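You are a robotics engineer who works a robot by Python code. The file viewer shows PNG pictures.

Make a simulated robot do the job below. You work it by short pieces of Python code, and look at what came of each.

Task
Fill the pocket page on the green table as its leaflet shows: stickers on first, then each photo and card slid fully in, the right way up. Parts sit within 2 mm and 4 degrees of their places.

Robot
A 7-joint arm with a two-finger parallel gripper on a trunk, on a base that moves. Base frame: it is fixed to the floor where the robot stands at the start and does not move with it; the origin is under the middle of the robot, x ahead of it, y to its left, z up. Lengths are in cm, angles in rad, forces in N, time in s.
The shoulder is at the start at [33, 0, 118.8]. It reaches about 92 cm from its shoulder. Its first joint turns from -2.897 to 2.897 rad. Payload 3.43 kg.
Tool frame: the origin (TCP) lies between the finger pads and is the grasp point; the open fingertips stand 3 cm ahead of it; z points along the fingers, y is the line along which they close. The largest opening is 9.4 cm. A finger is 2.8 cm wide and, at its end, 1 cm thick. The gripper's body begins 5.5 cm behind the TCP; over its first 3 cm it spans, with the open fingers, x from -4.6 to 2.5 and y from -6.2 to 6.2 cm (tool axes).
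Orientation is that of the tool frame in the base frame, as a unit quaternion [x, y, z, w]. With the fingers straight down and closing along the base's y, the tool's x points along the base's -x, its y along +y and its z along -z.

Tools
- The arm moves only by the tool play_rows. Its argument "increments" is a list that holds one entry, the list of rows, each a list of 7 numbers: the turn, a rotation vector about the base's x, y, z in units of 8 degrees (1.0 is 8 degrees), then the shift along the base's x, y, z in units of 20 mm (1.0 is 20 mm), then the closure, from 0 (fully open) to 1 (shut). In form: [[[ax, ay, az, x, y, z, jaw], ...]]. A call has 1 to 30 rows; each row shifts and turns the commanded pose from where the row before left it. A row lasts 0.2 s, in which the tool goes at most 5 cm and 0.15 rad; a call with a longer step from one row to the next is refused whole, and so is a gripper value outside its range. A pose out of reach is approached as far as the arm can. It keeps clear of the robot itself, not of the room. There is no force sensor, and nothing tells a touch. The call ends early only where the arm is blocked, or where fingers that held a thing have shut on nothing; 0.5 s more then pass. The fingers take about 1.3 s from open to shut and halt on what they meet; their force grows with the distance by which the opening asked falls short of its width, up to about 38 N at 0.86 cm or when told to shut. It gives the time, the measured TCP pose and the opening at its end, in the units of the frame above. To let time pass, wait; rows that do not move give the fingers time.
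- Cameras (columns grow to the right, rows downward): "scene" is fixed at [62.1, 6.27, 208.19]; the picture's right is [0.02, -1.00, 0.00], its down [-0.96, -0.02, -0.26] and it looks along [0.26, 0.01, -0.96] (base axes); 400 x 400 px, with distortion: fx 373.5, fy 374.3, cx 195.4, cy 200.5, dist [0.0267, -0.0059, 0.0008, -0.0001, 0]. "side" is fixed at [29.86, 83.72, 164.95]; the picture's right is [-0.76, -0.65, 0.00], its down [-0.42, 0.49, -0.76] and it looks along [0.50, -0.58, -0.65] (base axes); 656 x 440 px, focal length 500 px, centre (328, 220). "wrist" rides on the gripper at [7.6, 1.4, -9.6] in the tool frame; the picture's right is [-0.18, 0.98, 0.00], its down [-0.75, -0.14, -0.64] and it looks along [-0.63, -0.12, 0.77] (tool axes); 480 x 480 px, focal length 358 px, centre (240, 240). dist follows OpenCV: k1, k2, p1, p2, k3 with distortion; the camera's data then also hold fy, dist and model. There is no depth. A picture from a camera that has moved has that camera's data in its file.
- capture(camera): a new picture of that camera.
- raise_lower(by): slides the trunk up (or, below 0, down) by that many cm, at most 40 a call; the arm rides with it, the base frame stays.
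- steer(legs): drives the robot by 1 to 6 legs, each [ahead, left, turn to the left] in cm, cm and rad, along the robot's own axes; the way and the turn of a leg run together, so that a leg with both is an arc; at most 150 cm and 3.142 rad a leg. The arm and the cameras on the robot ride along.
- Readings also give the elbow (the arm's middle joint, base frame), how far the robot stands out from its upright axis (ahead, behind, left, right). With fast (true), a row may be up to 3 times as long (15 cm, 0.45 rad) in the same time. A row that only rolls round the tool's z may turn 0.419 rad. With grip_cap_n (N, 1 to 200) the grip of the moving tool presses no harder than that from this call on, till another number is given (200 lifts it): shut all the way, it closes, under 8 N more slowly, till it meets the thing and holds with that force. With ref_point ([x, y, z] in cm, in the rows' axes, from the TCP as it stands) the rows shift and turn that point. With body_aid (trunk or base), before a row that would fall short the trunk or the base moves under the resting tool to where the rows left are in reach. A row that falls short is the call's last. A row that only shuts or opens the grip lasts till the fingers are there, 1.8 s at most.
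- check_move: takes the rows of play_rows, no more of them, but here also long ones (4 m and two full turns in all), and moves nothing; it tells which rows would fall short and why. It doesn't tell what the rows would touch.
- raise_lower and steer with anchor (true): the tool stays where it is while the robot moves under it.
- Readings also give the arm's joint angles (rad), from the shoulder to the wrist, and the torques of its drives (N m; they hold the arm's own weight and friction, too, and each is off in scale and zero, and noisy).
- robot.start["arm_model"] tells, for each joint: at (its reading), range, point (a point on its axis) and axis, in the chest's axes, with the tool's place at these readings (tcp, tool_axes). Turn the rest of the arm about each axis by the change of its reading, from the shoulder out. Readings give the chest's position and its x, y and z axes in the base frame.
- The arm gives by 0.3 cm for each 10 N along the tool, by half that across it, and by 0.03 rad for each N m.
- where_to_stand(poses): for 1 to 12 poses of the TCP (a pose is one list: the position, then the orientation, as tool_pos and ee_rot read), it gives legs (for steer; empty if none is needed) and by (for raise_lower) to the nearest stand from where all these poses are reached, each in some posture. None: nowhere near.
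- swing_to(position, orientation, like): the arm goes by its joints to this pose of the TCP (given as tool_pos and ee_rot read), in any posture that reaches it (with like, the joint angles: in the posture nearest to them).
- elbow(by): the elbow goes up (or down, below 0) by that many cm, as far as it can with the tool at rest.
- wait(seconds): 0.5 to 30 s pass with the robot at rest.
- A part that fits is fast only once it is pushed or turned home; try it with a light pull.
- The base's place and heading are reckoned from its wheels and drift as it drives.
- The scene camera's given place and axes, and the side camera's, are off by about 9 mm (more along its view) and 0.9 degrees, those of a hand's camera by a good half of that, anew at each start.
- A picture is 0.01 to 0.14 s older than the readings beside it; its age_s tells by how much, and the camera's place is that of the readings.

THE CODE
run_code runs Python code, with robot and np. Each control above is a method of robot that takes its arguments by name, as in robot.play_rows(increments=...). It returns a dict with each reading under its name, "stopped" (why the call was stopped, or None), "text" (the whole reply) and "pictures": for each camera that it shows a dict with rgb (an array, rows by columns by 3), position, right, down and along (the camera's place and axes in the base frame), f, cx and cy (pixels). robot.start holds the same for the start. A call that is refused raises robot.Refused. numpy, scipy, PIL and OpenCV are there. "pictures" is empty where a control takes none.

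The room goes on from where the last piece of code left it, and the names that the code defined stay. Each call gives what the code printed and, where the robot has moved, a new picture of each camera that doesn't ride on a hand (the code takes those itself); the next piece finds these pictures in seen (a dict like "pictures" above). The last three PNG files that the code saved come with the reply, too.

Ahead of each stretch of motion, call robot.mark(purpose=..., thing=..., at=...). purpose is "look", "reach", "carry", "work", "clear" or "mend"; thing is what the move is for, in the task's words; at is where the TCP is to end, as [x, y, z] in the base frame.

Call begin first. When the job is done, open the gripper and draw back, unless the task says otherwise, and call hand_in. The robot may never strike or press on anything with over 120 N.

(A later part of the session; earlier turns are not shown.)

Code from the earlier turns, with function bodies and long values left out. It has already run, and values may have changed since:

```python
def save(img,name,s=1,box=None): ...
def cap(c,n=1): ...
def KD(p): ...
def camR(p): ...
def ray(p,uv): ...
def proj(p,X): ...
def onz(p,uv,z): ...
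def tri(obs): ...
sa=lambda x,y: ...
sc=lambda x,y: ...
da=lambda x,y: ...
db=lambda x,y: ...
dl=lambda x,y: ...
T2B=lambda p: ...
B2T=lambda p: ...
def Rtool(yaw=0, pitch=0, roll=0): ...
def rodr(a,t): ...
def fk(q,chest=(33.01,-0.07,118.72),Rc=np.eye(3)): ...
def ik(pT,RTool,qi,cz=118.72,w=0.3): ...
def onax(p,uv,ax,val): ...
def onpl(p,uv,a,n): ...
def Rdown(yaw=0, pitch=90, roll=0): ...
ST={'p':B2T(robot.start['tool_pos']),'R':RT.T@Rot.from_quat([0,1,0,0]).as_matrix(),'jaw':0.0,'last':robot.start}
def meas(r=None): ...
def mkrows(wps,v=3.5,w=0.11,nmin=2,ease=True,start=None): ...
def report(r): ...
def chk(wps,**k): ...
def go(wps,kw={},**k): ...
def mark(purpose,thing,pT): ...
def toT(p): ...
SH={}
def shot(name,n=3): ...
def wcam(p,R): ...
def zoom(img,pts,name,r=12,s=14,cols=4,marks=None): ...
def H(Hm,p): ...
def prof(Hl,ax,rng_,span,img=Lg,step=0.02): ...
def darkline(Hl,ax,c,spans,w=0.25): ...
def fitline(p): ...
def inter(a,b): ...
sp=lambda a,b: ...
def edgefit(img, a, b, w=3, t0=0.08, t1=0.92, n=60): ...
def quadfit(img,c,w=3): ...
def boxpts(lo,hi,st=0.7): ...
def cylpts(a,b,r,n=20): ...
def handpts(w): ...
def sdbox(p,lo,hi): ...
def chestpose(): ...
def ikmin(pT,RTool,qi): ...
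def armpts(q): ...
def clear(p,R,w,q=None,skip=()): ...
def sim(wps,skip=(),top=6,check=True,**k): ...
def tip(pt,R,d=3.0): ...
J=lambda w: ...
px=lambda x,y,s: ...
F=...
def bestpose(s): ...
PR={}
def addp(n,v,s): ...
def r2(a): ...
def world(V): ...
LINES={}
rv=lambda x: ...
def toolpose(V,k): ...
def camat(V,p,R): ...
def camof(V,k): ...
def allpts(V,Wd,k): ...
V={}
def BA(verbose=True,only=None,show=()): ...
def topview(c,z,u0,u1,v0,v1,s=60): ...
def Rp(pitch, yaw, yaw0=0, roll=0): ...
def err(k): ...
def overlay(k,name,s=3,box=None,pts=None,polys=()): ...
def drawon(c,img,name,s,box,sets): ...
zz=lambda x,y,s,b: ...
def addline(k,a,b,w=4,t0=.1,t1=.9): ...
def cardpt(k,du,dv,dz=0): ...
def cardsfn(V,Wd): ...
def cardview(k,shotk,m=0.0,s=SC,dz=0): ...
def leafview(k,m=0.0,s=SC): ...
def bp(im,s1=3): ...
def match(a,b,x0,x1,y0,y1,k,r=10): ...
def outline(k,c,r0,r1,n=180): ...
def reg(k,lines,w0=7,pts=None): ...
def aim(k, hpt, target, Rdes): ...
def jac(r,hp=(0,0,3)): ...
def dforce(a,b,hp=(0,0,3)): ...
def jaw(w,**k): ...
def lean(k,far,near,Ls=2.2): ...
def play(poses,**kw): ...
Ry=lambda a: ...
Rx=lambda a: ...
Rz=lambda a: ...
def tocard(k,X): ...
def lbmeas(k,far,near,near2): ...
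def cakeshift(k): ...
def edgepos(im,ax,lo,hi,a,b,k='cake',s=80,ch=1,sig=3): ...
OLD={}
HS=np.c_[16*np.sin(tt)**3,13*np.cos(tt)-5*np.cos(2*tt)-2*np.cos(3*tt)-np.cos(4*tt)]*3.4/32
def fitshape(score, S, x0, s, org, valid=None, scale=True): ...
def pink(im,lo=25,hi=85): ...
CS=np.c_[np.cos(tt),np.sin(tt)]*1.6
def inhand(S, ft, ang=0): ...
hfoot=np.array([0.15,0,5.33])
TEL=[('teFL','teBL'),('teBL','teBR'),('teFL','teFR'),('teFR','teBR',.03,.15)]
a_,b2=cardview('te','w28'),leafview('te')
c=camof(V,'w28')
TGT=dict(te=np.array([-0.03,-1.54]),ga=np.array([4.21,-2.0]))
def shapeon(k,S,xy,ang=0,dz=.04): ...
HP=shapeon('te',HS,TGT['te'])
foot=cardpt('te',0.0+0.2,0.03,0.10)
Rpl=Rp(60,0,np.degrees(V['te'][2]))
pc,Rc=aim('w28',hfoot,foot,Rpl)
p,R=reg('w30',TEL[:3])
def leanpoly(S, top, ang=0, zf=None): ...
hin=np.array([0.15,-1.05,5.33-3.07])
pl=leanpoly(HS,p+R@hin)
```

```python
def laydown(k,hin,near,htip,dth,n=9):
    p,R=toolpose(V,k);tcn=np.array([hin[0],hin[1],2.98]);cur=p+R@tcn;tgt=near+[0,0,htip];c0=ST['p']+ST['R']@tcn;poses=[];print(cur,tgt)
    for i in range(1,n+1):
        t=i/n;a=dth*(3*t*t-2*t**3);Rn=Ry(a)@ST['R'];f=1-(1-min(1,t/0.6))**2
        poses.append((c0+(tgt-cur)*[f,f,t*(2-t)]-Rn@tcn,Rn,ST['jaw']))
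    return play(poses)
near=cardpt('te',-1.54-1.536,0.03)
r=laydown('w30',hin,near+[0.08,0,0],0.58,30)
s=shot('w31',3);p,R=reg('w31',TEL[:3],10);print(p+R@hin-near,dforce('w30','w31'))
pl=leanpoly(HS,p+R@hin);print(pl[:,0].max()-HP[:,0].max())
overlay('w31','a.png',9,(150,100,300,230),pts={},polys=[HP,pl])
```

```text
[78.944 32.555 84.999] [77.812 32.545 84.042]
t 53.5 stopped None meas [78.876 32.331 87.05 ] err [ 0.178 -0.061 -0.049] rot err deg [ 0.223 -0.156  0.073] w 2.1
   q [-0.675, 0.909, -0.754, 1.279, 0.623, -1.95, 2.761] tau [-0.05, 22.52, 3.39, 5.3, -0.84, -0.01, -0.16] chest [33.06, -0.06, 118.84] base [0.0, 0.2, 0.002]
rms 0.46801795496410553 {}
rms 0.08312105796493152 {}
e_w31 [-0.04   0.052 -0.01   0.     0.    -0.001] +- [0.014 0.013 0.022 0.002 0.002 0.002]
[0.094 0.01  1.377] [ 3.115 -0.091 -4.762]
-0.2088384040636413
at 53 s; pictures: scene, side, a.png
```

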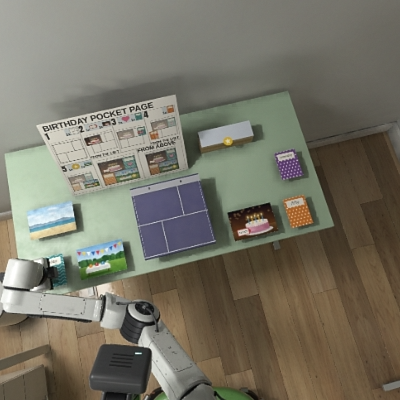

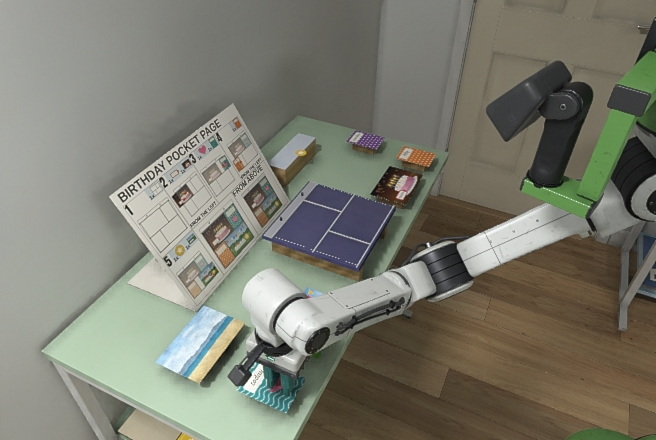

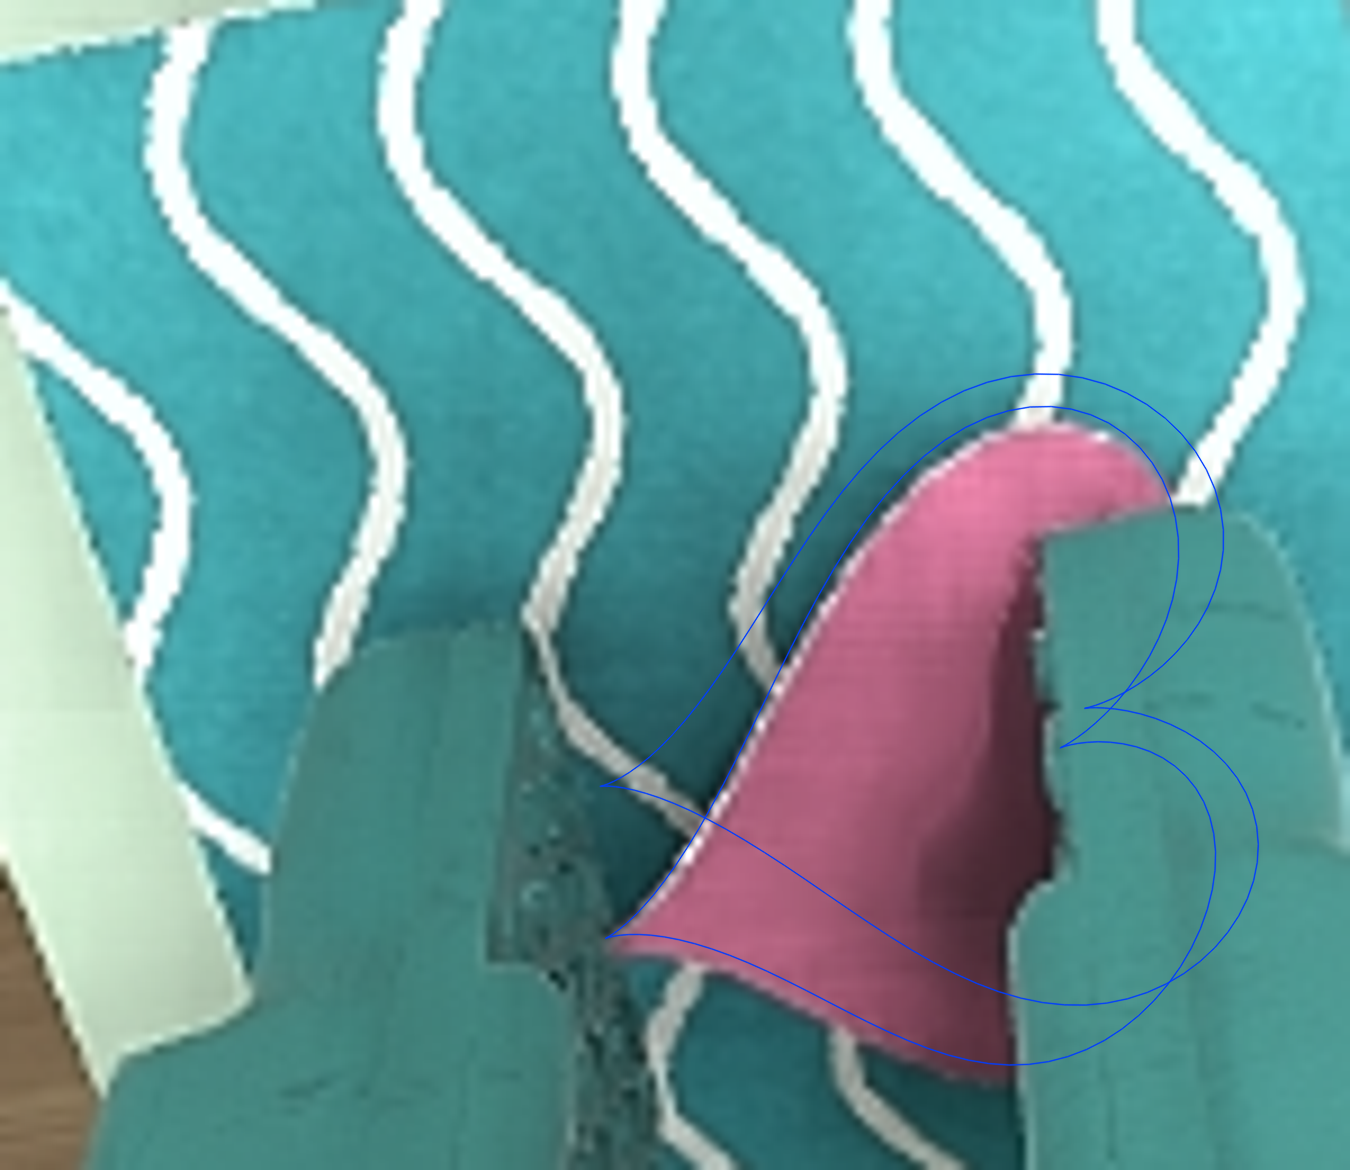

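```python
r=go([(ST['p']+[-0.03,0.02,-0.47],ST['R'])],v=0.15,ease=False)
s=shot('w32',3);p,R=reg('w32',TEL[:3]);print(p+R@hin-near,dforce('w31','w32'))
pl=leanpoly(HS,p+R@hin);print(pl[:,0].max()-HP[:,0].max())
overlay('w32','a.png',9,(150,100,300,230),pts={},polys=[HP,pl])
```

```text
t 54.4 stopped None meas [78.845 32.37  86.69 ] err [ 0.177 -0.042  0.061] rot err deg [ 0.202 -0.317  0.003] w 2.14
   q [-0.674, 0.902, -0.756, 1.279, 0.618, -1.943, 2.761] tau [-0.29, 19.97, 2.94, 4.76, -0.62, 0.32, -0.09] chest [33.05, -0.08, 118.85] base [0.0, 0.2, 0.002]
rms 0.3884441881259717 {}
rms 0.11768582857533841 {}
e_w32 [-0.066 -0.028  0.022 -0.     0.    -0.   ] +- [0.014 0.013 0.021 0.002 0.002 0.002]
[ 0.05  -0.047  1.011] [-0.692 -1.237  4.231]
-0.10556603647633267
at 54 s; pictures: scene, side, a.png
```

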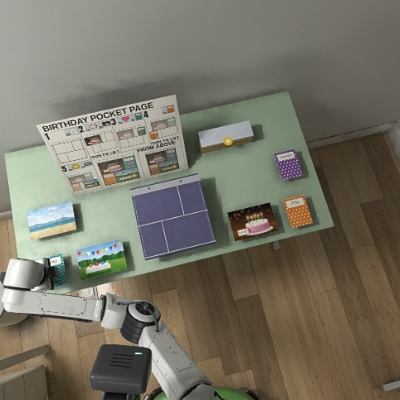

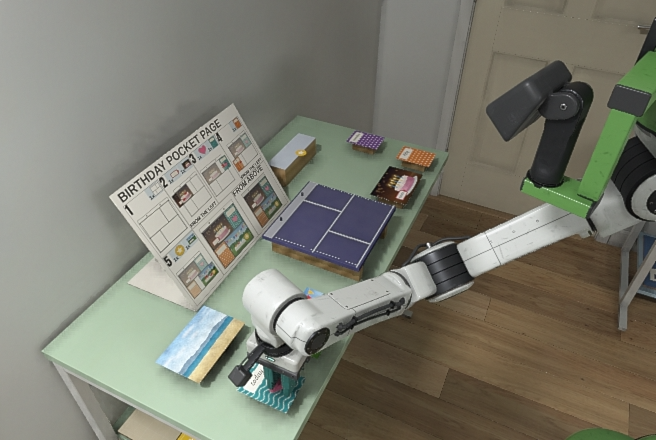

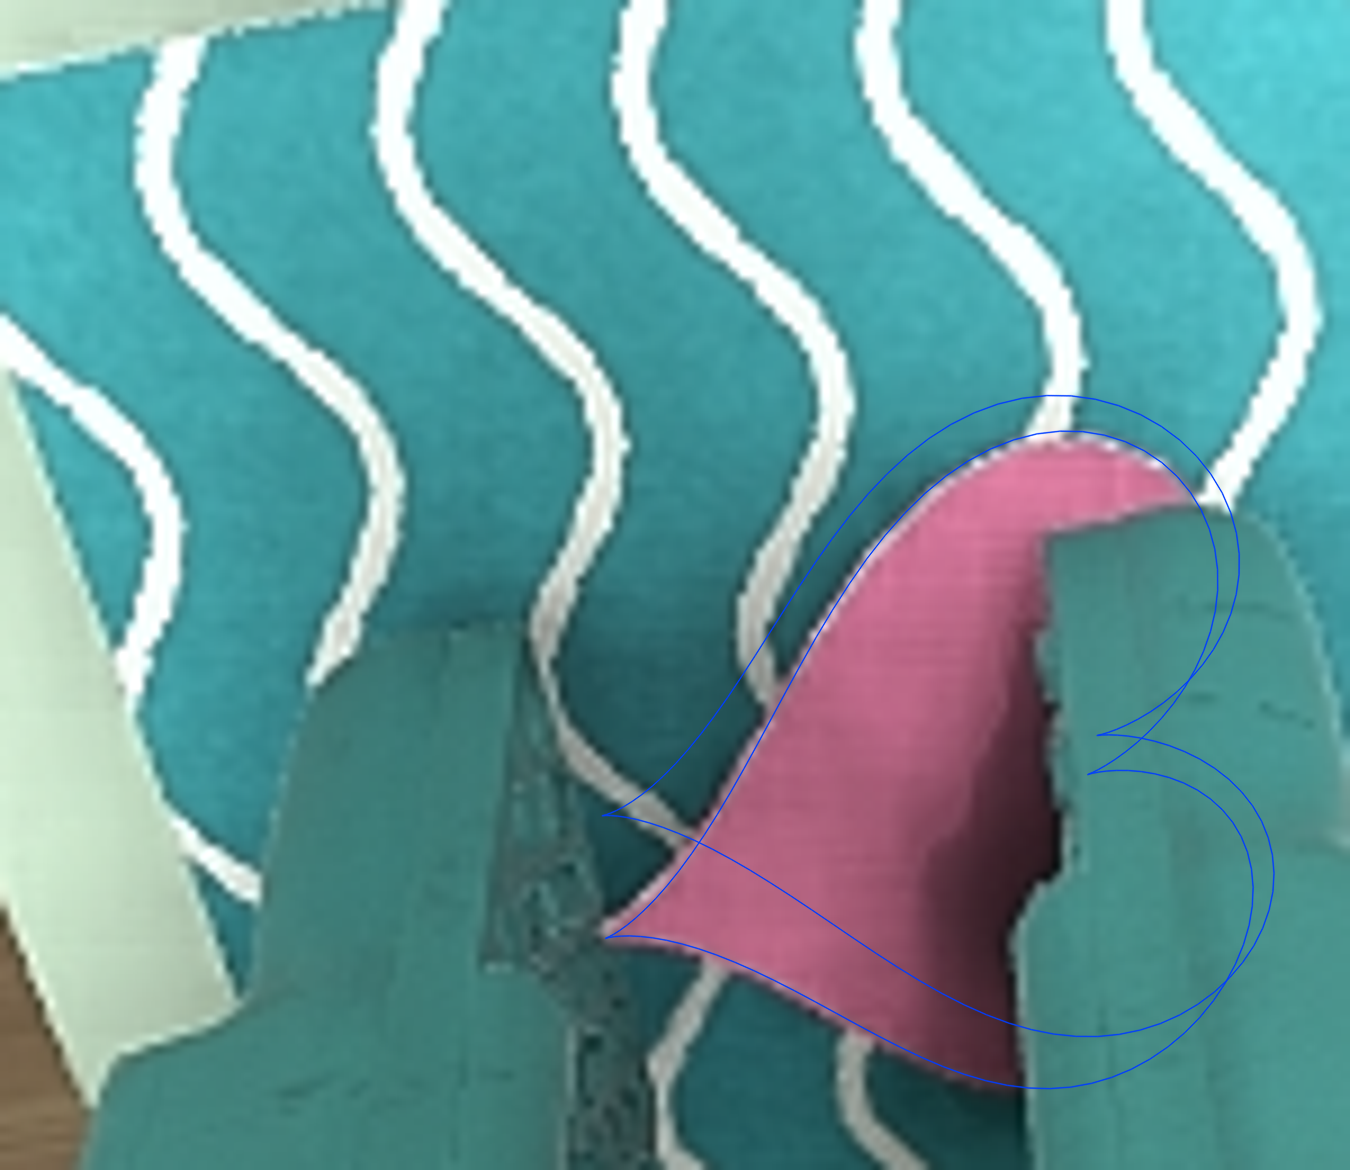

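```python
p0=ST['p'].copy();R0=ST['R'];j=ST['jaw']
r=play([(p0+[0.02,0.02,0.12],R0,j),(p0+[0.05,0.04,0.12],R0,j),(p0+[0.05,0.04,0.02],R0,j)]+[(p0+[0.05,0.04,0.02],R0,J(2.5))]*3)
s=shot('w33',3);p,R=reg('w33',TEL[:3]);print(p+R@hin-near,dforce('w31','w33'))
overlay('w33','a.png',9,(150,100,300,230),pts={},polys=[HP])
```

```text
t 55.7 stopped None meas [78.904 32.51  86.52 ] err [ 0.186  0.058 -0.129] rot err deg [ 0.062 -0.135  0.004] w 2.51
   q [-0.679, 0.906, -0.754, 1.267, 0.62, -1.937, 2.759] tau [0.0, 22.54, 3.73, 4.53, -0.82, 0.13, -0.11] chest [33.06, -0.06, 118.83] base [0.0, 0.2, 0.002]
rms 0.18378544745079742 {}
rms 0.10366448457374094 {}
e_w33 [-0.272 -0.139  0.056 -0.     0.001 -0.   ] +- [0.013 0.013 0.021 0.002 0.002 0.002]
[-0.035 -0.     0.809] [-0.66  -0.387  0.999]
at 56 s; pictures: scene, side, a.png
```

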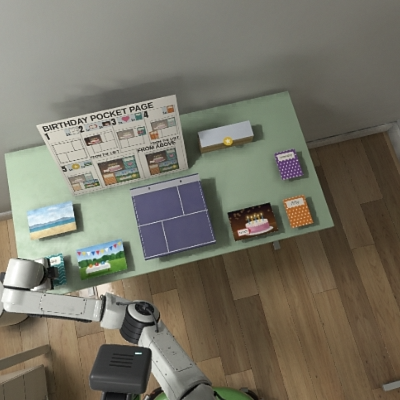

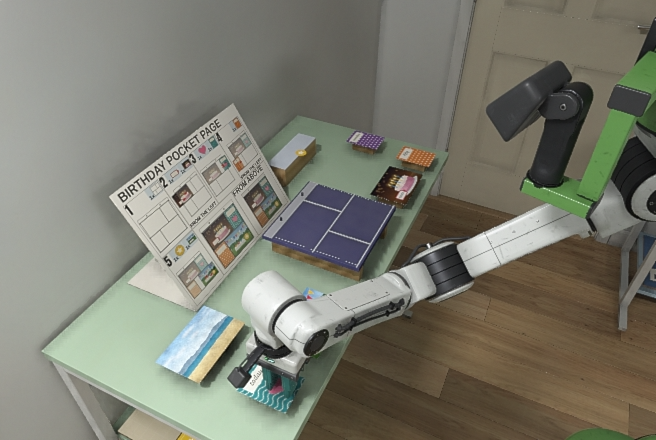

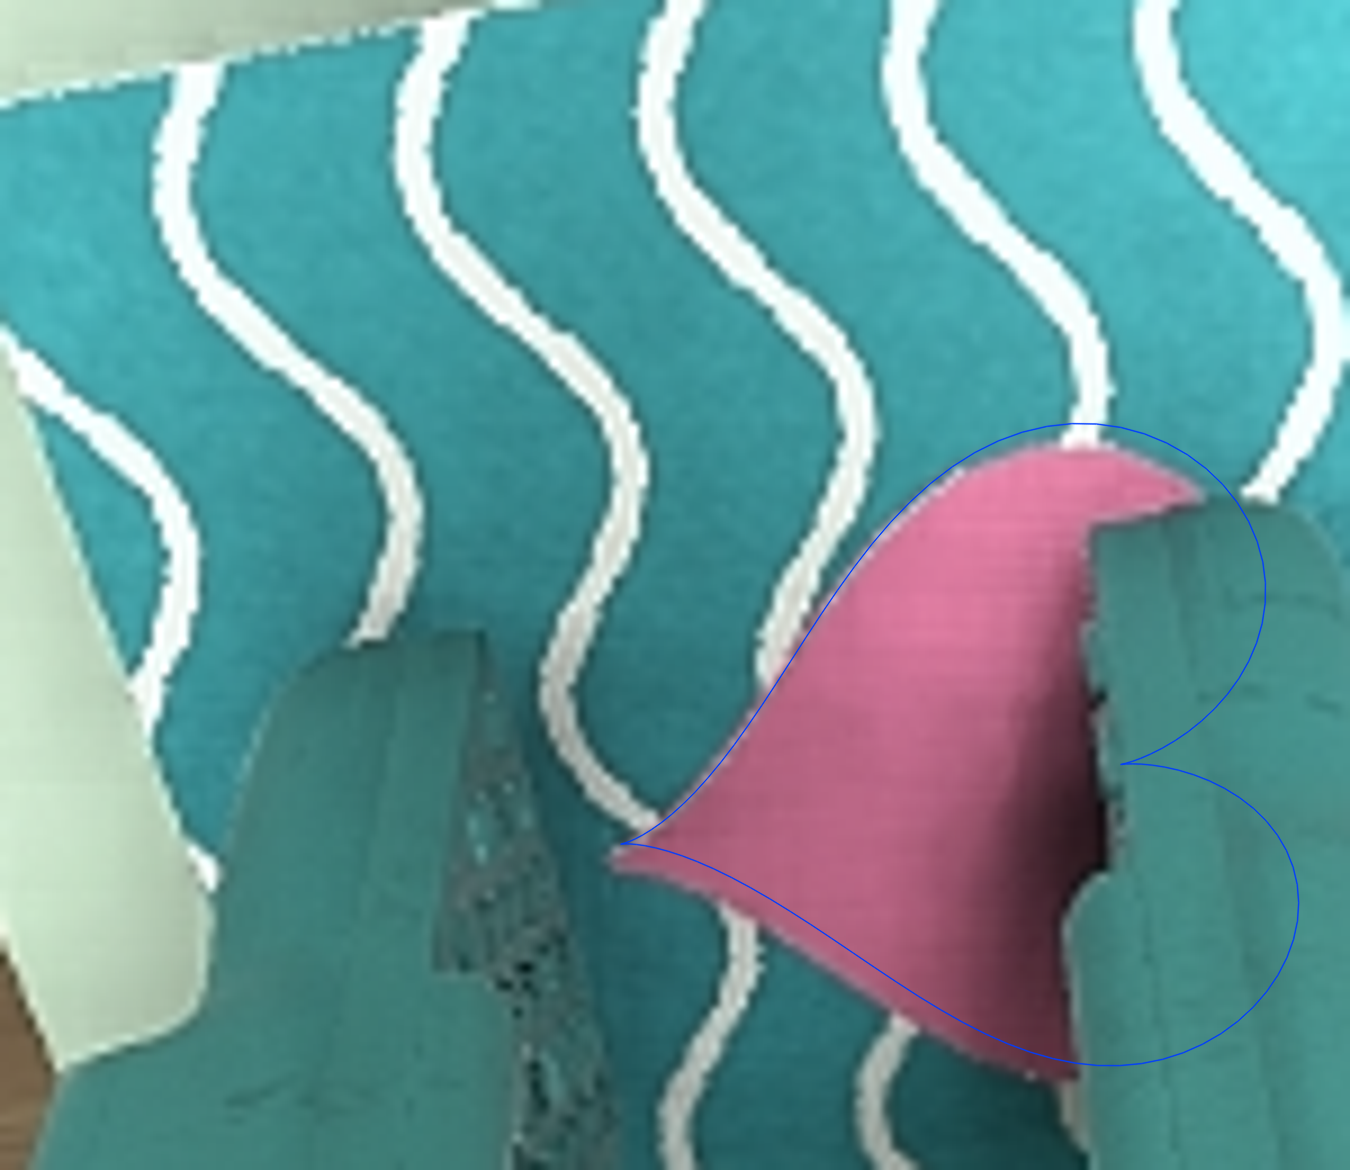

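```python
def heartmeas(k):
    im=cardview('te',k,s=60,dz=.04)[250:540,70:390];f=im.astype(float)
    sc_=np.clip((f[...,0]-f[...,1]+70)/150,0,1);return im,sc_
c0=ST['p']+ST['R']@[0,0,2.98];Rv=Rp(88,0);ctr=c0+[0.8,0.08,0]
mark('work','heart sticker',tip(ctr+[0,0,-0.4],Rv,2.98))
r=go([(ST['p']+[0,0,0.5],ST['R'],None,0.5),(tip(ctr+[0,0,0.8],Rv,2.98),Rv,1.0,0.5),(tip(ctr+[0,0,0.45],Rv,2.98),Rv,1.0,0.15),(tip(ctr+[0,0,-0.4],Rv,2.98),Rv,1.0,0.25)],w=0.12)
r=robot.wait(seconds=0.6);report(r)
s=shot('w34',2);print(dforce('w31','w34'));p,R=reg('w34',TEL[:3],10);print(p+R@[0,0,2.98])
overlay('w34','a.png',9,(150,100,300,230),pts={},polys=[HP])
mark('clear','heart sticker',ST['p']+[0,-0.5,3.5])
r=go([(ST['p']+[0,0,1.0],ST['R'],None,0.8),(ST['p']+[0,-0.5,3.5],Rp(85,0),J(2.8))],v=1.5)
s=shot('w35',3);p,R=reg('w35',TEL[:3],10);overlay('w35','b.png',2.8,pts={},polys=[HP])
```

```text
t 57.9 stopped None meas [79.662 32.552 86.58 ] err [0.257 0.011 0.333] rot err deg [0.222 0.008 0.17 ] w 0.0
   q [-0.679, 0.909, -0.764, 1.257, 0.59, -1.913, 2.749] tau [0.44, 19.53, 3.11, 3.08, -0.7, 0.65, -0.08] chest [33.04, -0.08, 118.86] base [0.0, 0.2, 0.002]
t 58.5 stopped None meas [79.674 32.559 86.58 ] err [0.27  0.018 0.333] rot err deg [0.222 0.008 0.17 ] w 0.0
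   q [-0.679, 0.909, -0.764, 1.255, 0.59, -1.913, 2.749] tau [0.11, 19.06, 2.84, 3.51, -0.69, 0.53, -0.2] chest [33.04, -0.08, 118.84] base [0.0, 0.2, 0.002]
[-2.494 -1.588  7.169]
rms 0.4167084941009342 {}
rms 0.09386797944157174 {}
e_w34 [-0.246 -0.129 -0.017 -0.     0.001  0.   ] +- [0.013 0.013 0.021 0.002 0.002 0.002]
[79.567 32.478 83.54 ]
t 59.9 stopped None meas [79.663 32.138 89.59 ] err [ 0.259  0.096 -0.157] rot err deg [-0.074  0.184  0.093] w 2.84
   q [-0.653, 0.922, -0.782, 1.346, 0.579, -1.972, 2.777] tau [0.41, 23.01, 4.13, 5.0, -0.91, 0.05, -0.14] chest [33.06, -0.06, 118.85] base [0.0, 0.2, 0.002]
rms 0.5852410864411318 {('w35', 'teBL-teBR'): [-0.9, 0.3, 1.4]}
rms 0.11079105489181364 {}
e_w35 [-0.218 -0.15   0.005 -0.001  0.002  0.   ] +- [0.018 0.016 0.028 0.002 0.002 0.002]
at 60 s; pictures: scene, side, a.png, b.png
```

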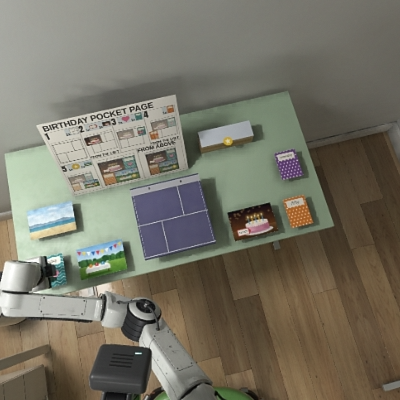

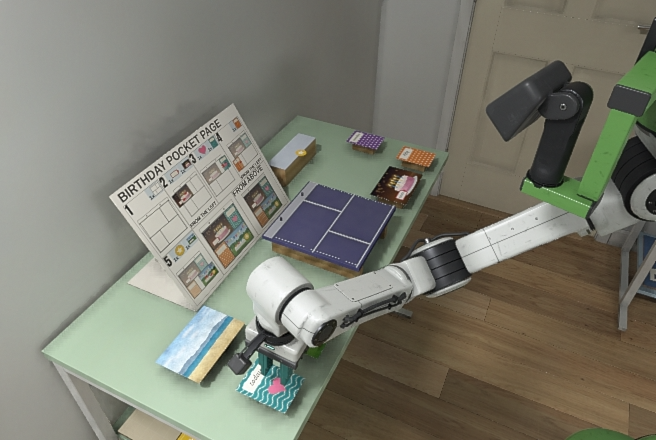

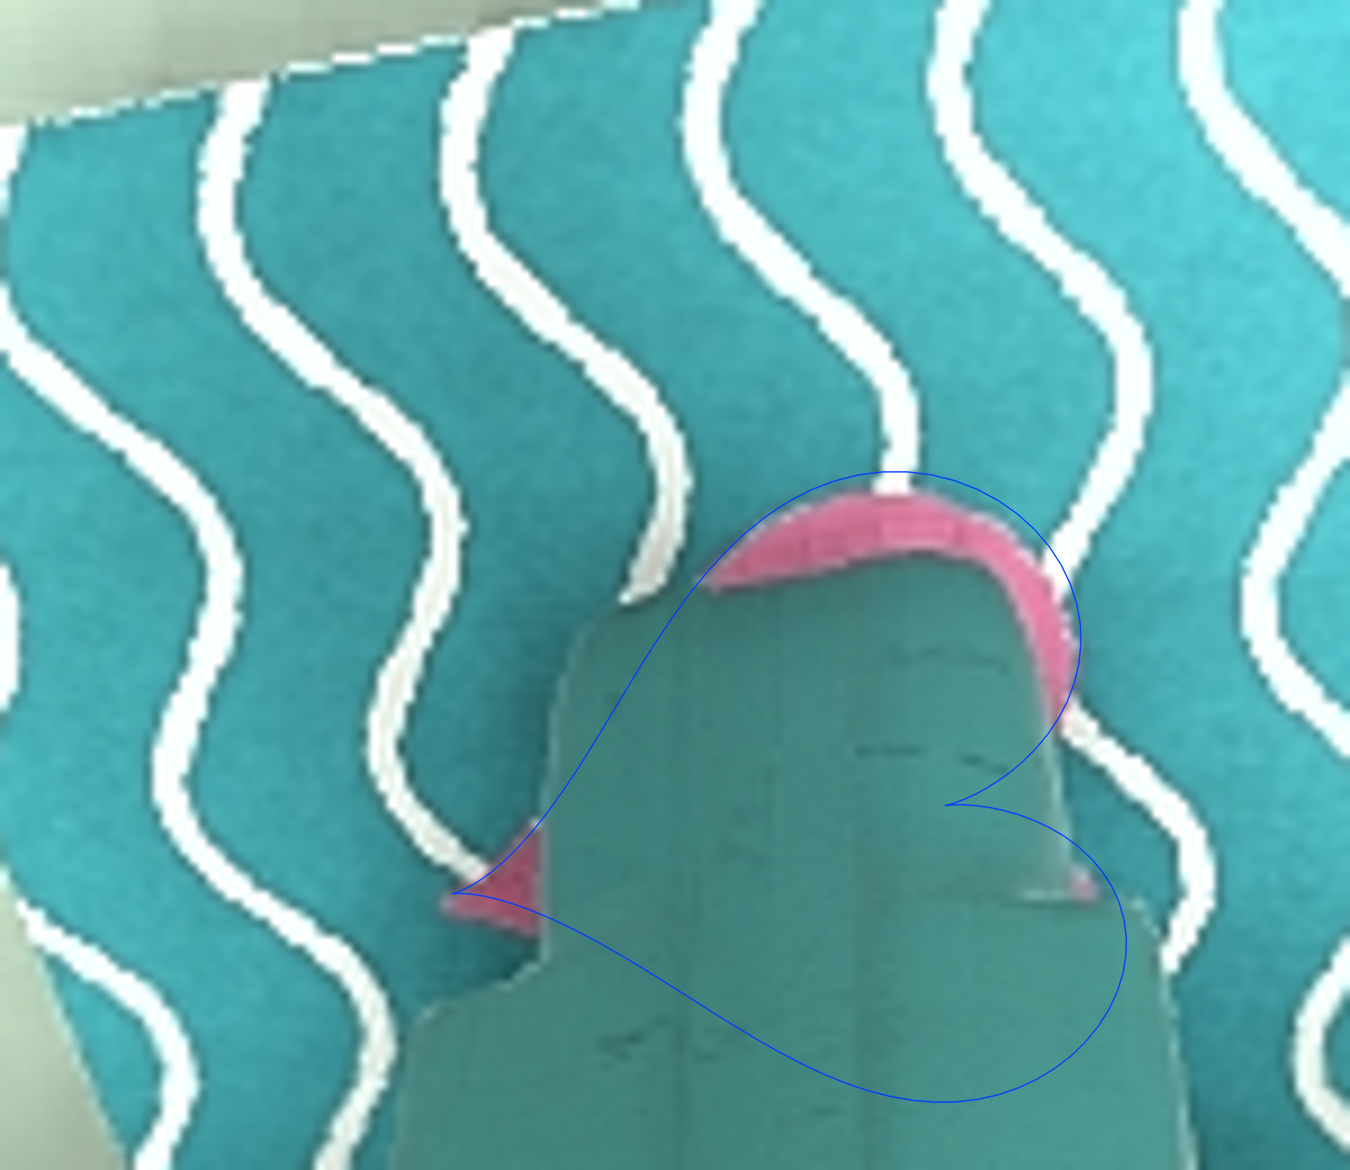

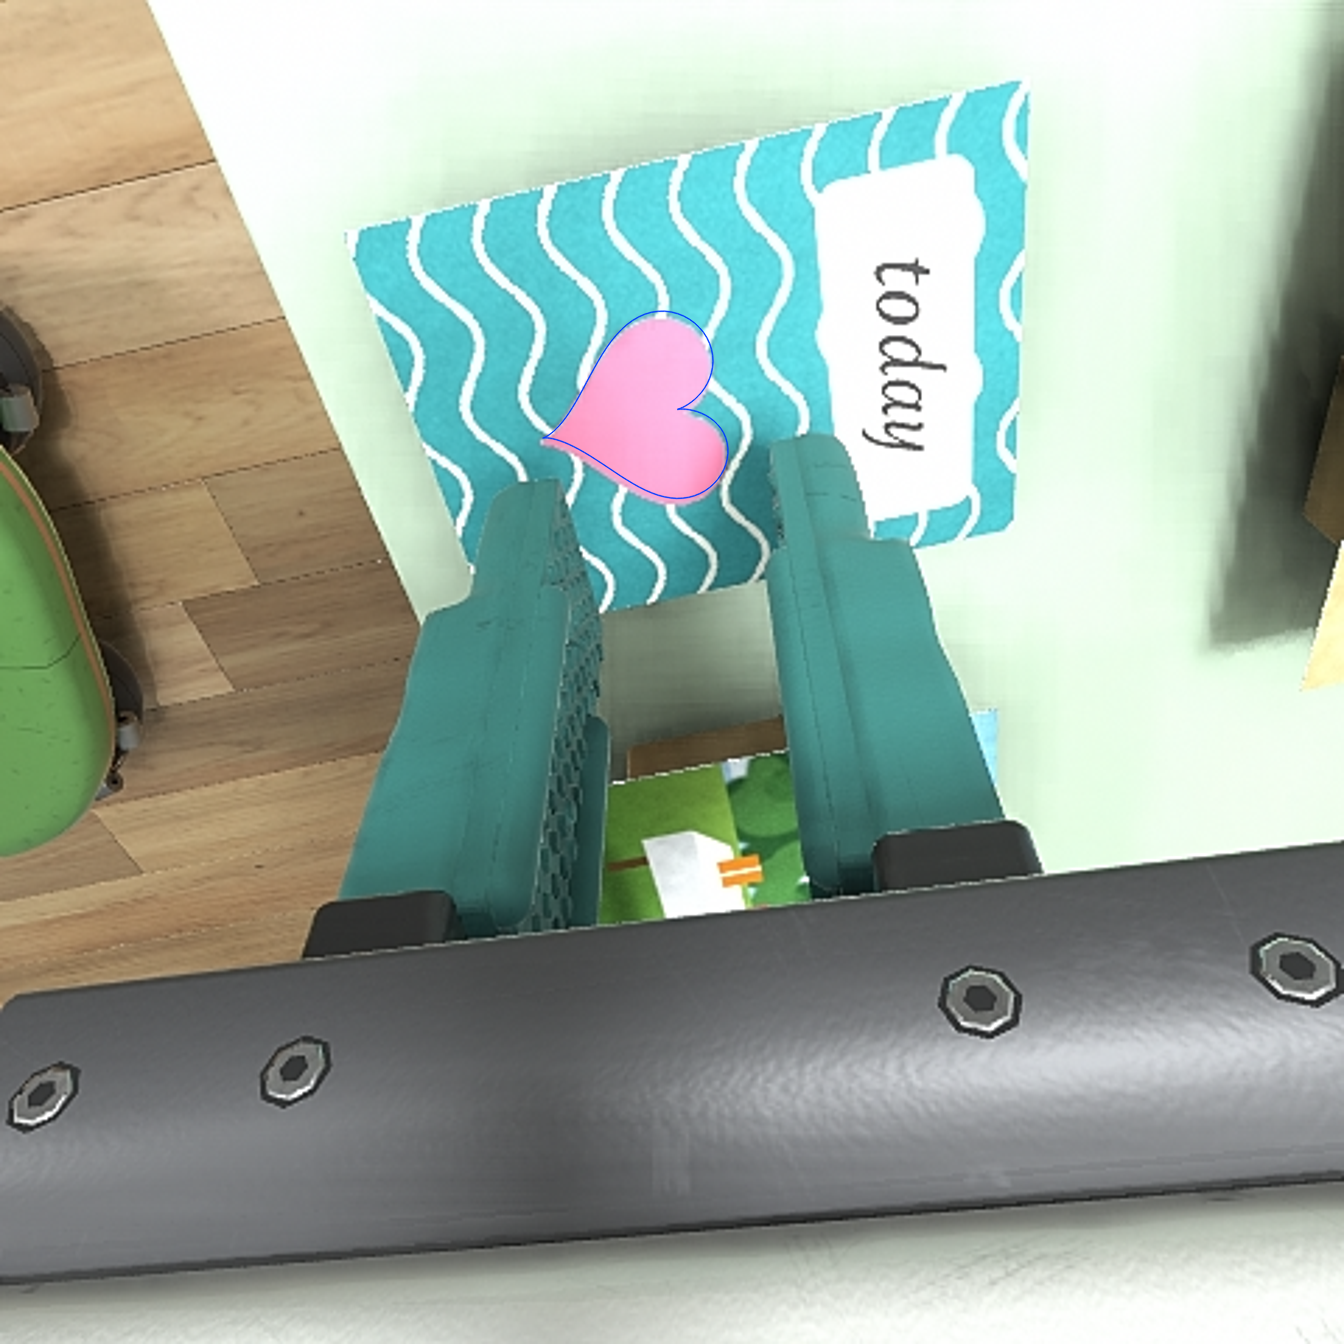

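```python
im=cardview('te','w35',s=60,dz=.04)[250:540,70:390];f=im.astype(float);print('heart',fitshape(np.clip((f[...,0]-f[...,1]+5)/45,0,1),HS,[0,-1.5,0,1],60,(-3.8+70/60,5.1-250/60)))
for k in ['w%d'%i for i in range(29,36)]:
    OLD[k]=LINES.pop(k,None);PR.pop('e_'+k,None)
Rg=Rp(13,0);pg_=tip([109.8,-34.25,86.5],Rg,2.98);Ra=Rp(28,0);pa=tip([105.5,-34.25,89.3],Ra)
Rm=Rp(62,0);wpm=(tip([87,1.5,90.2],Rm),Rm,J(4.5))
p1=[(tip([81.5,20,90],Rp(77,0)),Rp(77,0)),wpm];p2=[(tip([96,-20,93],Rp(45,0)),Rp(45,0)),(pa,Ra,J(2.6))]
sim(p1+p2+[(pg_,Rg)],v=4.5)
mark('reach','star sticker',pg_)
r=go(p1,v=4.5);s=shot('w36',4);overlay('w36','a.png',3)
```

```text
heart [ 0.076 -1.615 -0.128  1.009]
23 rows; end q [ 0.54  0.82 -1.06  1.03  0.47 -0.18  1.8 ] ik err 0.01
   [(('flo', 'stblock'), (1.02, 22)), (('flo', 'board'), (1.11, 8)), (('fup', 'stblock'), (1.85, 22)), (('flo', 'pedestal'), (2.39, 9)), (('wrist', 'cake'), (2.55, 22)), (('fore', 'cake'), (2.88, 22))]
23 rows: every row is in reach
t 62.1 stopped None meas [85.943  1.437 92.69 ] err [ 0.352 -0.063 -0.159] rot err deg [0.216 0.057 0.098] w 4.32
   q [0.326, 0.819, -1.288, 2.042, 0.471, -1.843, 2.553] tau [-0.55, 15.39, 6.25, 4.13, -1.18, 0.19, -0.03] chest [32.95, -0.11, 118.63] base [0.0, 0.2, 0.002]
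at 62 s; pictures: scene, side, a.png
```

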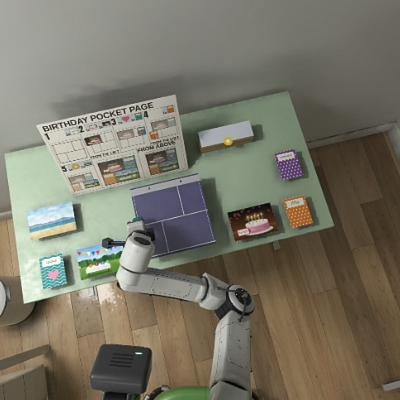

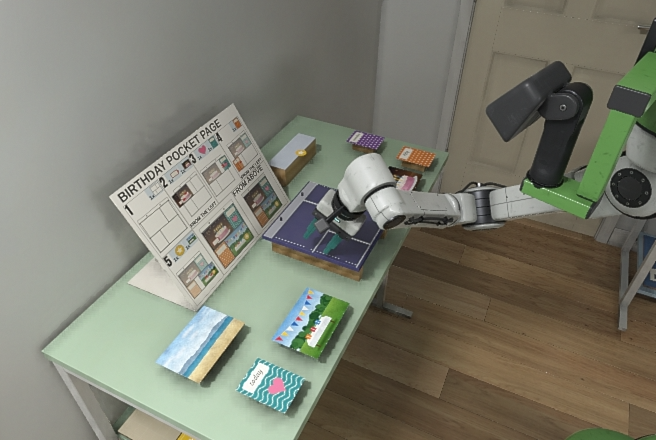

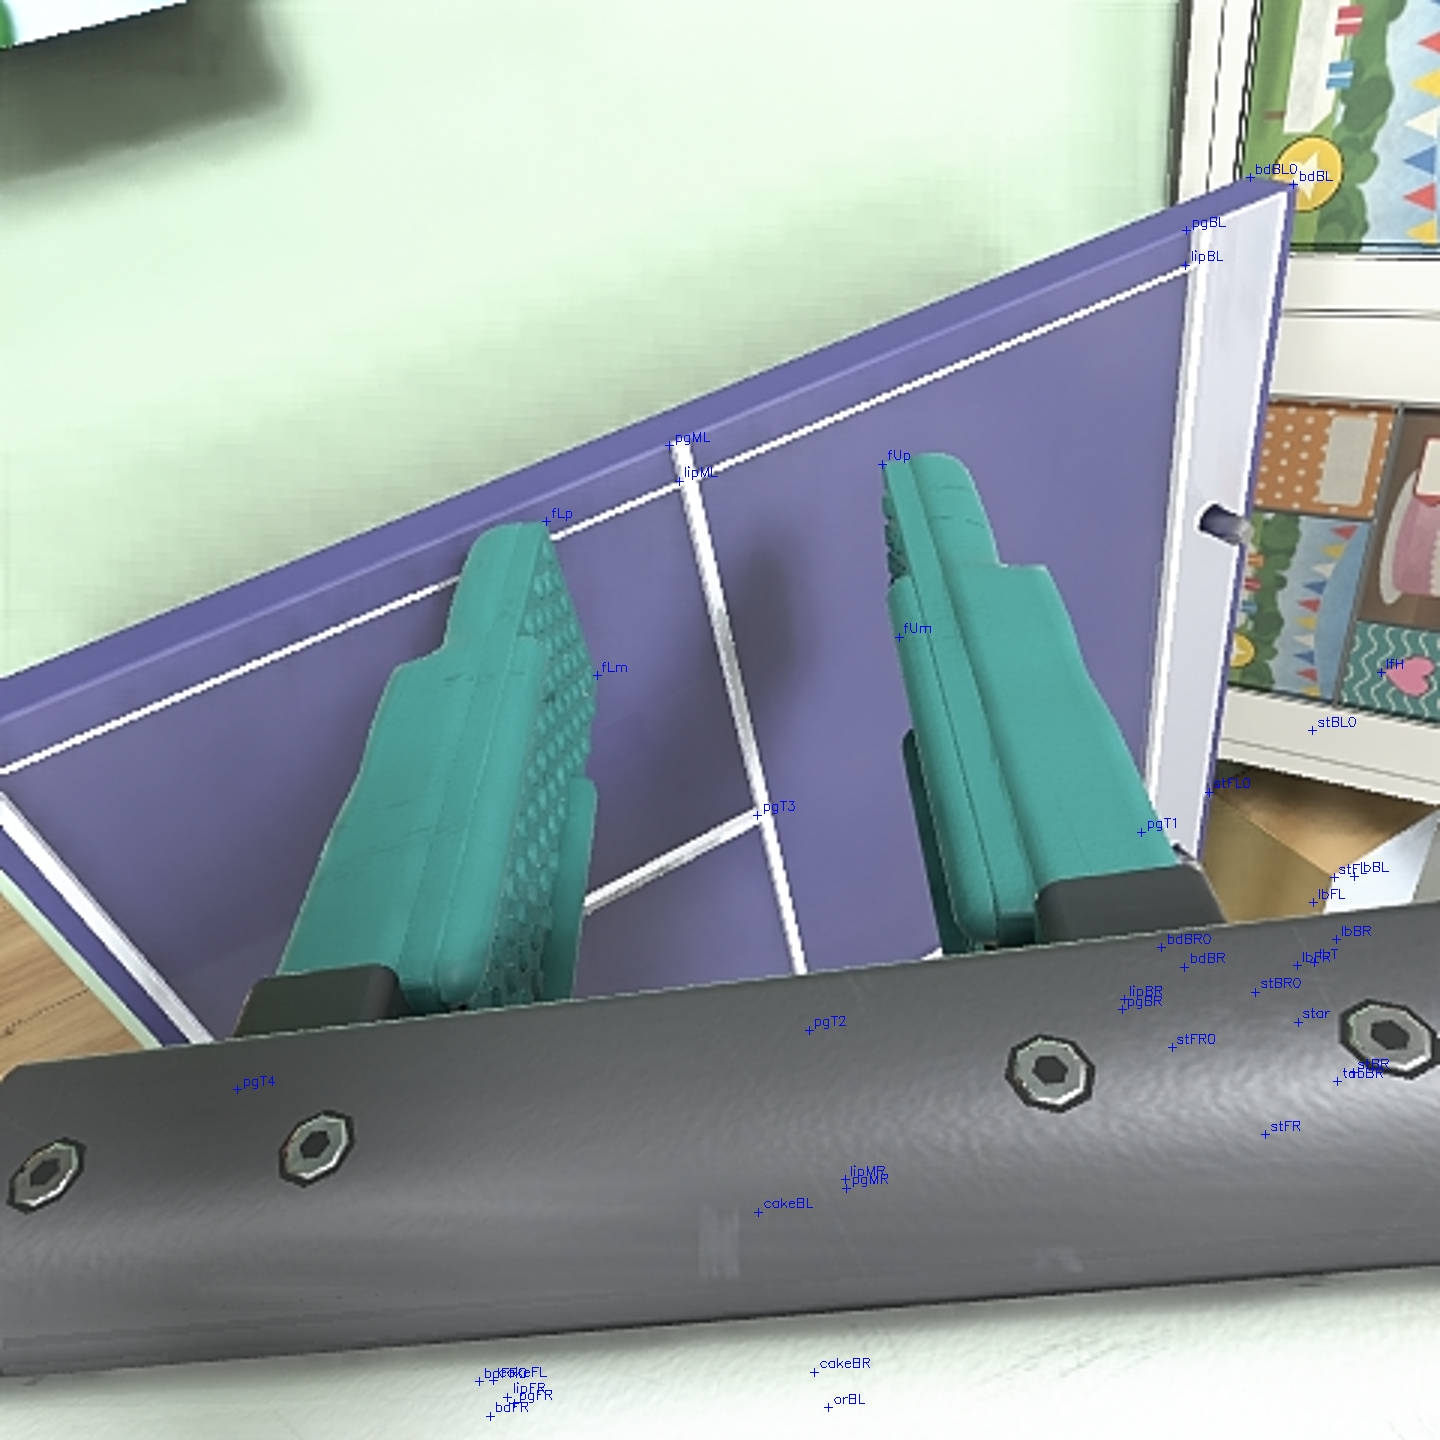

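```python
pg_=tip([109.8,-34.25,86.5],Rg,2.98);e0=np.array([0.18,0.0,-0.0])
r=go([(tip([95,-18,93.5],Rp(47,0)),Rp(47,0),J(3)),(pa,Ra,J(2.6)),(pg_-e0-2*Rg[:,2],Rp(16,0),None,2.2),(pg_-e0,Rg,None,1.0)],v=4.5,w=0.09)
s=shot('w37',3);overlay('w37','a.png',3);print(toolpose(V,'w37')[0]-pg_)
print({k:round(float(v),2) for k,v in clear(*toolpose(V,'w37'),2.6,np.array(r['joint angles'])).items() if v<3})
zoom(SH['w36']['w'],[(228,154),(400,83),(420,63),(254,272),(8,260),(65,340)],'b.png',r=16,s=14,cols=3)
```

```text
t 65.8 stopped None meas [106.971 -34.255  87.12 ] err [ 0.255 -0.005 -0.05 ] rot err deg [0.157 0.183 0.162] w 2.75
   q [0.541, 0.82, -1.058, 1.031, 0.504, -0.19, 1.766] tau [0.08, 21.02, 5.08, 5.42, -1.0, 1.03, -0.14] chest [32.96, -0.13, 118.67] base [0.0, 0.2, 0.002]
[ 0.098  0.015 -0.027]
{('fup', 'stblock'): 1.79, ('flo', 'stblock'): 0.93, ('wrist', 'cake'): 2.67, ('fore', 'cake'): 2.94}
at 66 s; pictures: scene, side, a.png, b.png
```

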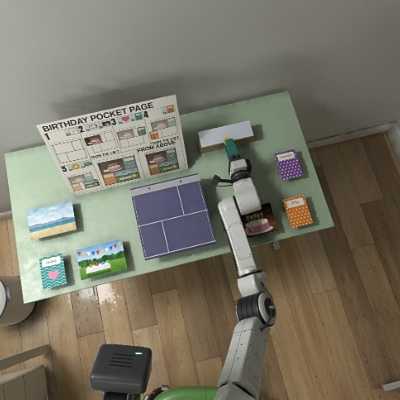

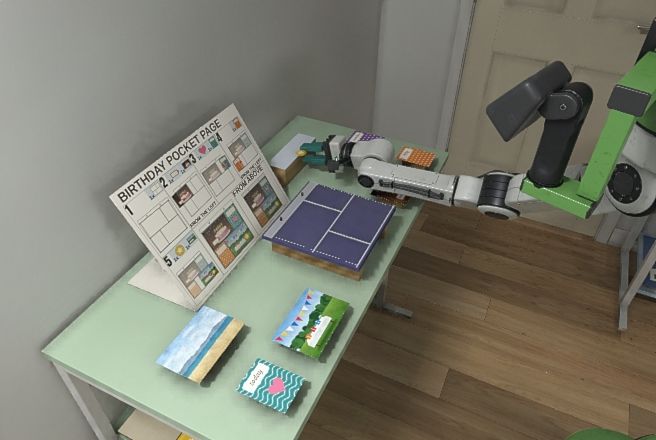

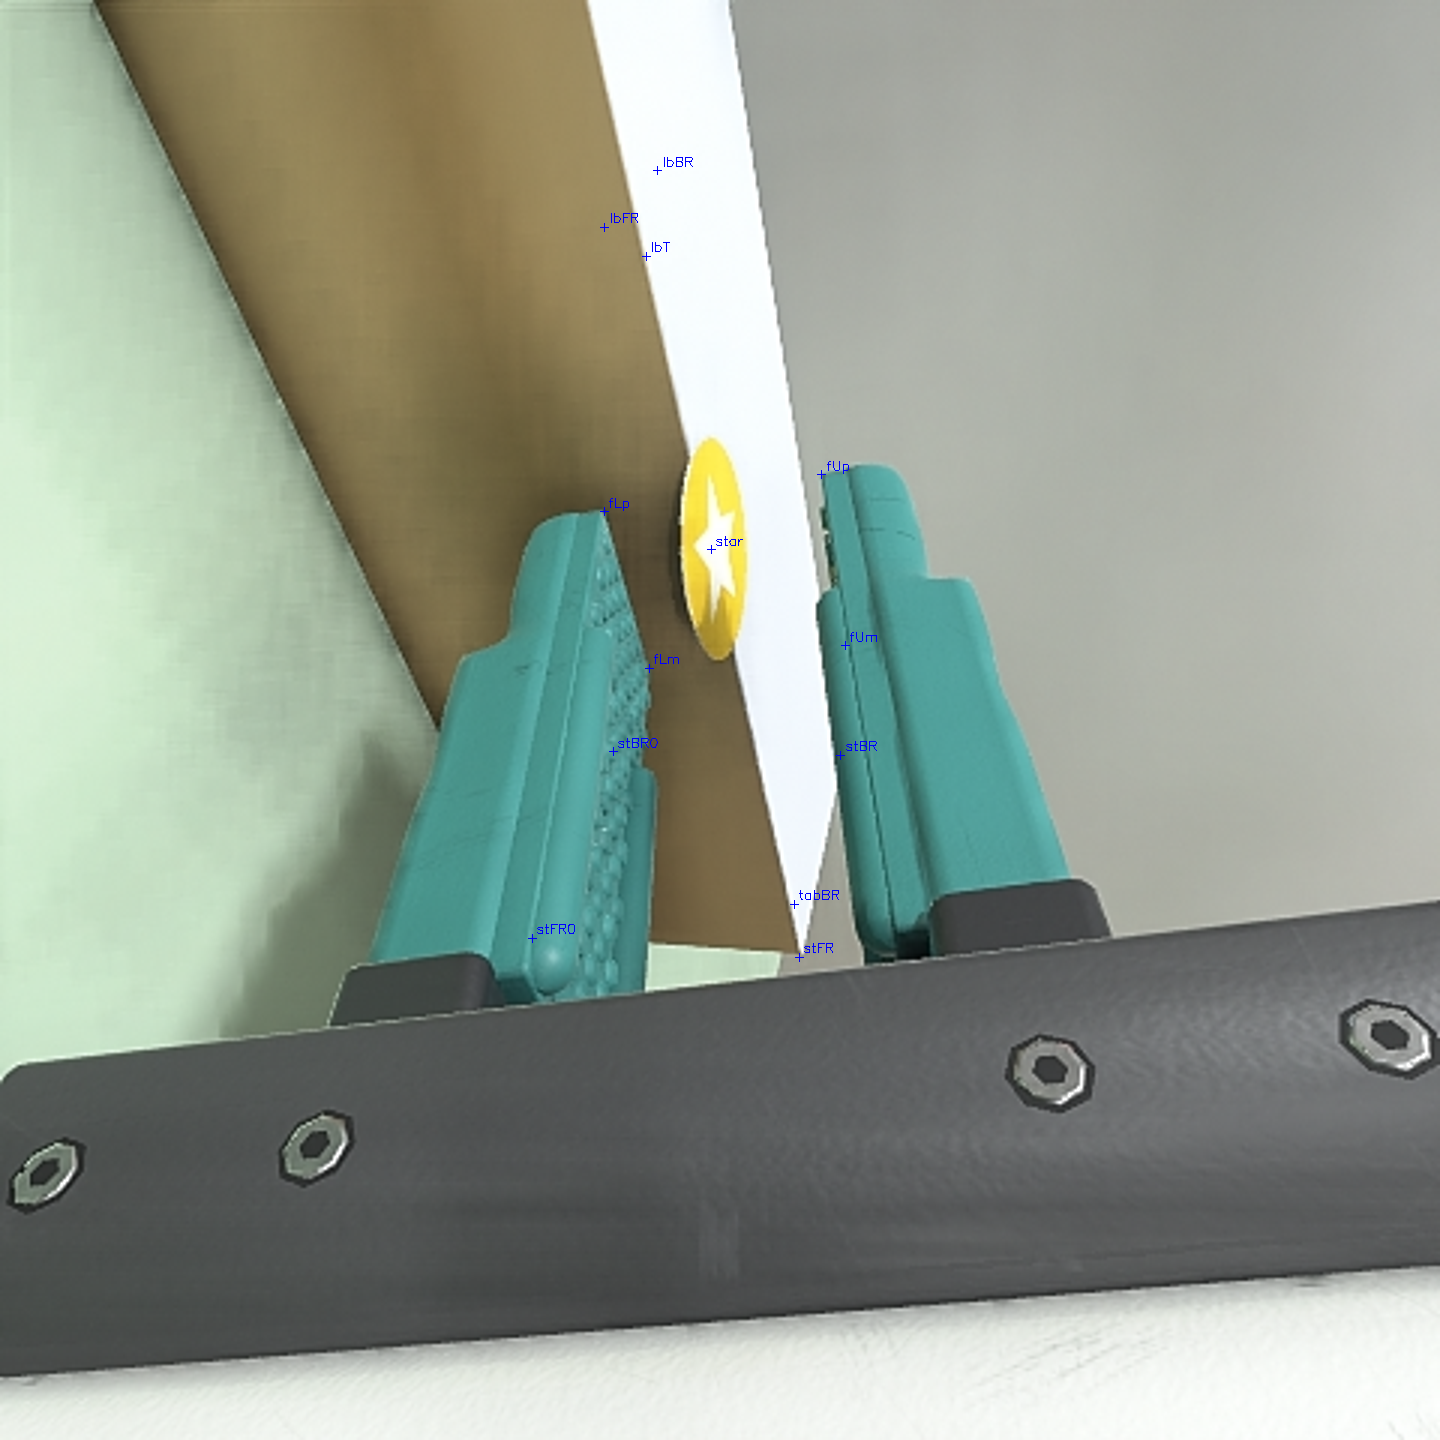

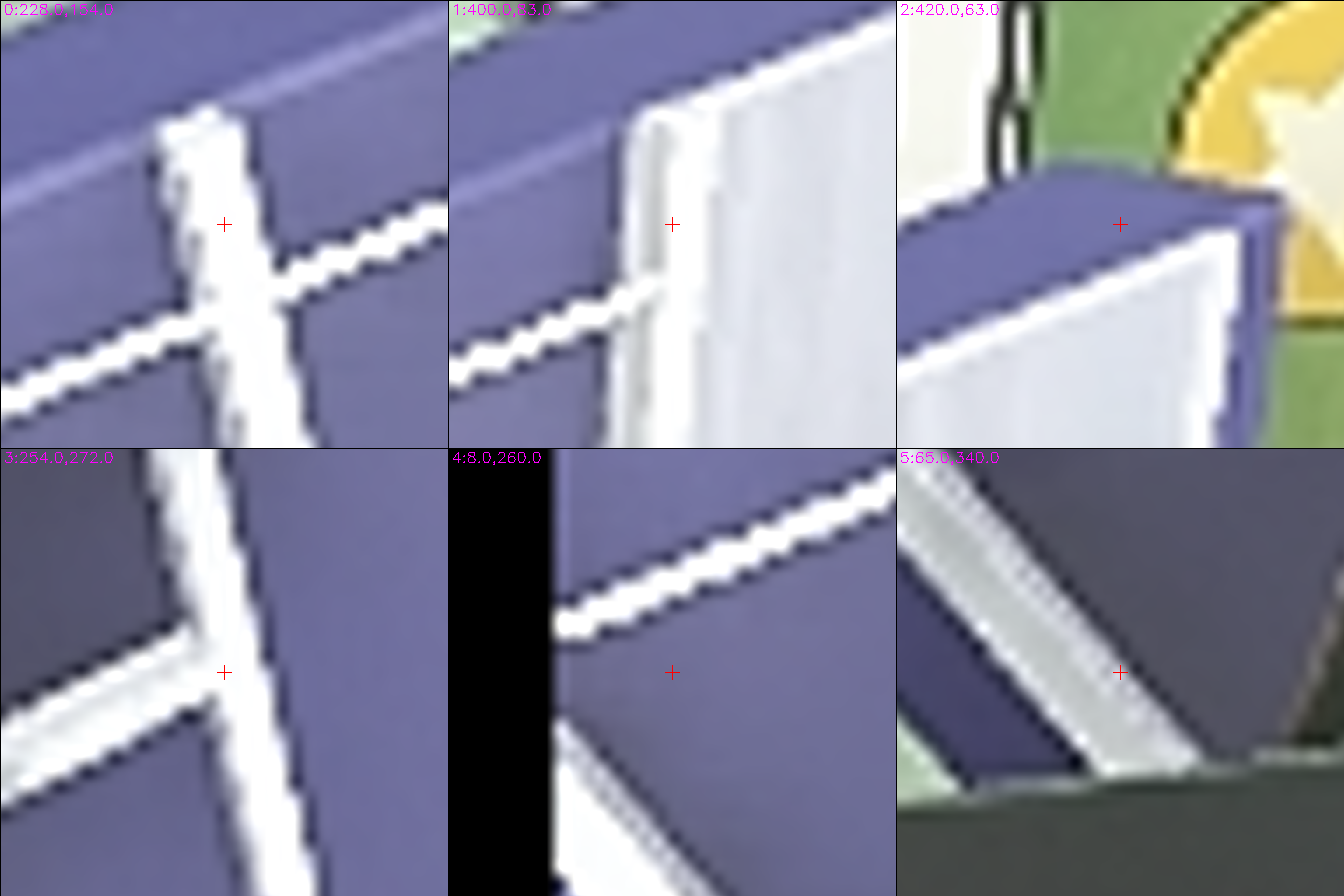

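```python
STL=[('stFL','stFR',.15,.38),('stFL0','stFR0',.1,.6),('stBL','stBR',.2,.7)]
p,R=reg('w37',STL,3,dict(stFR=px(803,955,3),star=px(714,552,3)))
ft=(np.array([110.68+1.6,-34.25,86.0])-p)@R;print(p-pg_,ft)
d=np.array([-(p-pg_)[0],0,ft[1]-0.03])
r=play([(ST['p']+d*0.8,ST['R'],1.0)]*5)
s=shot('w38',3);p,R=reg('w38',STL,5);print(p-pg_,dforce('w37','w38'))
ft=(np.array([110.68+1.6,-34.25,86.0])-p)@R;print(ft)
overlay('w38','a.png',12,(200,120,280,220),pts={},polys=[inhand(CS,ft)@R.T+p]);save(s['s'],'b.png',10,(180,110,280,200))
```

```text
rms 0.40591867409005644 {}
rms 0.44462594025984054 {}
e_w37 [ 0.003  0.026 -0.065 -0.001  0.001 -0.001] +- [0.027 0.032 0.016 0.001 0.002 0.002]
[ 0.101  0.041 -0.092] [-0.05   0.161  5.389]
t 67.3 stopped None meas [106.869 -34.248  87.15 ] err [ 0.234  0.002 -0.125] rot err deg [ 0.127 -0.043  0.165] w 0.0
   q [0.546, 0.813, -1.052, 1.044, 0.496, -0.194, 1.765] tau [0.75, 20.66, 4.01, 5.55, -0.95, 1.01, -0.08] chest [32.95, -0.13, 118.67] base [0.0, 0.2, 0.002]
rms 0.9337180970543697 {('w38', 'stFL-stFR'): [-2.1, -0.2, 1.8]}
rms 0.7433818165977528 {('w38', 'stFL-stFR'): [-1.6, -0.0, 1.5]}
e_w38 [ 0.014  0.    -0.024 -0.001 -0.    -0.   ] +- [0.031 0.07  0.021 0.002 0.002 0.002]
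[-0.023 -0.038 -0.014] [ 4.276 -1.182 -0.552]
[0.021 0.086 5.528]
at 67 s; pictures: scene, side, a.png, b.png
```

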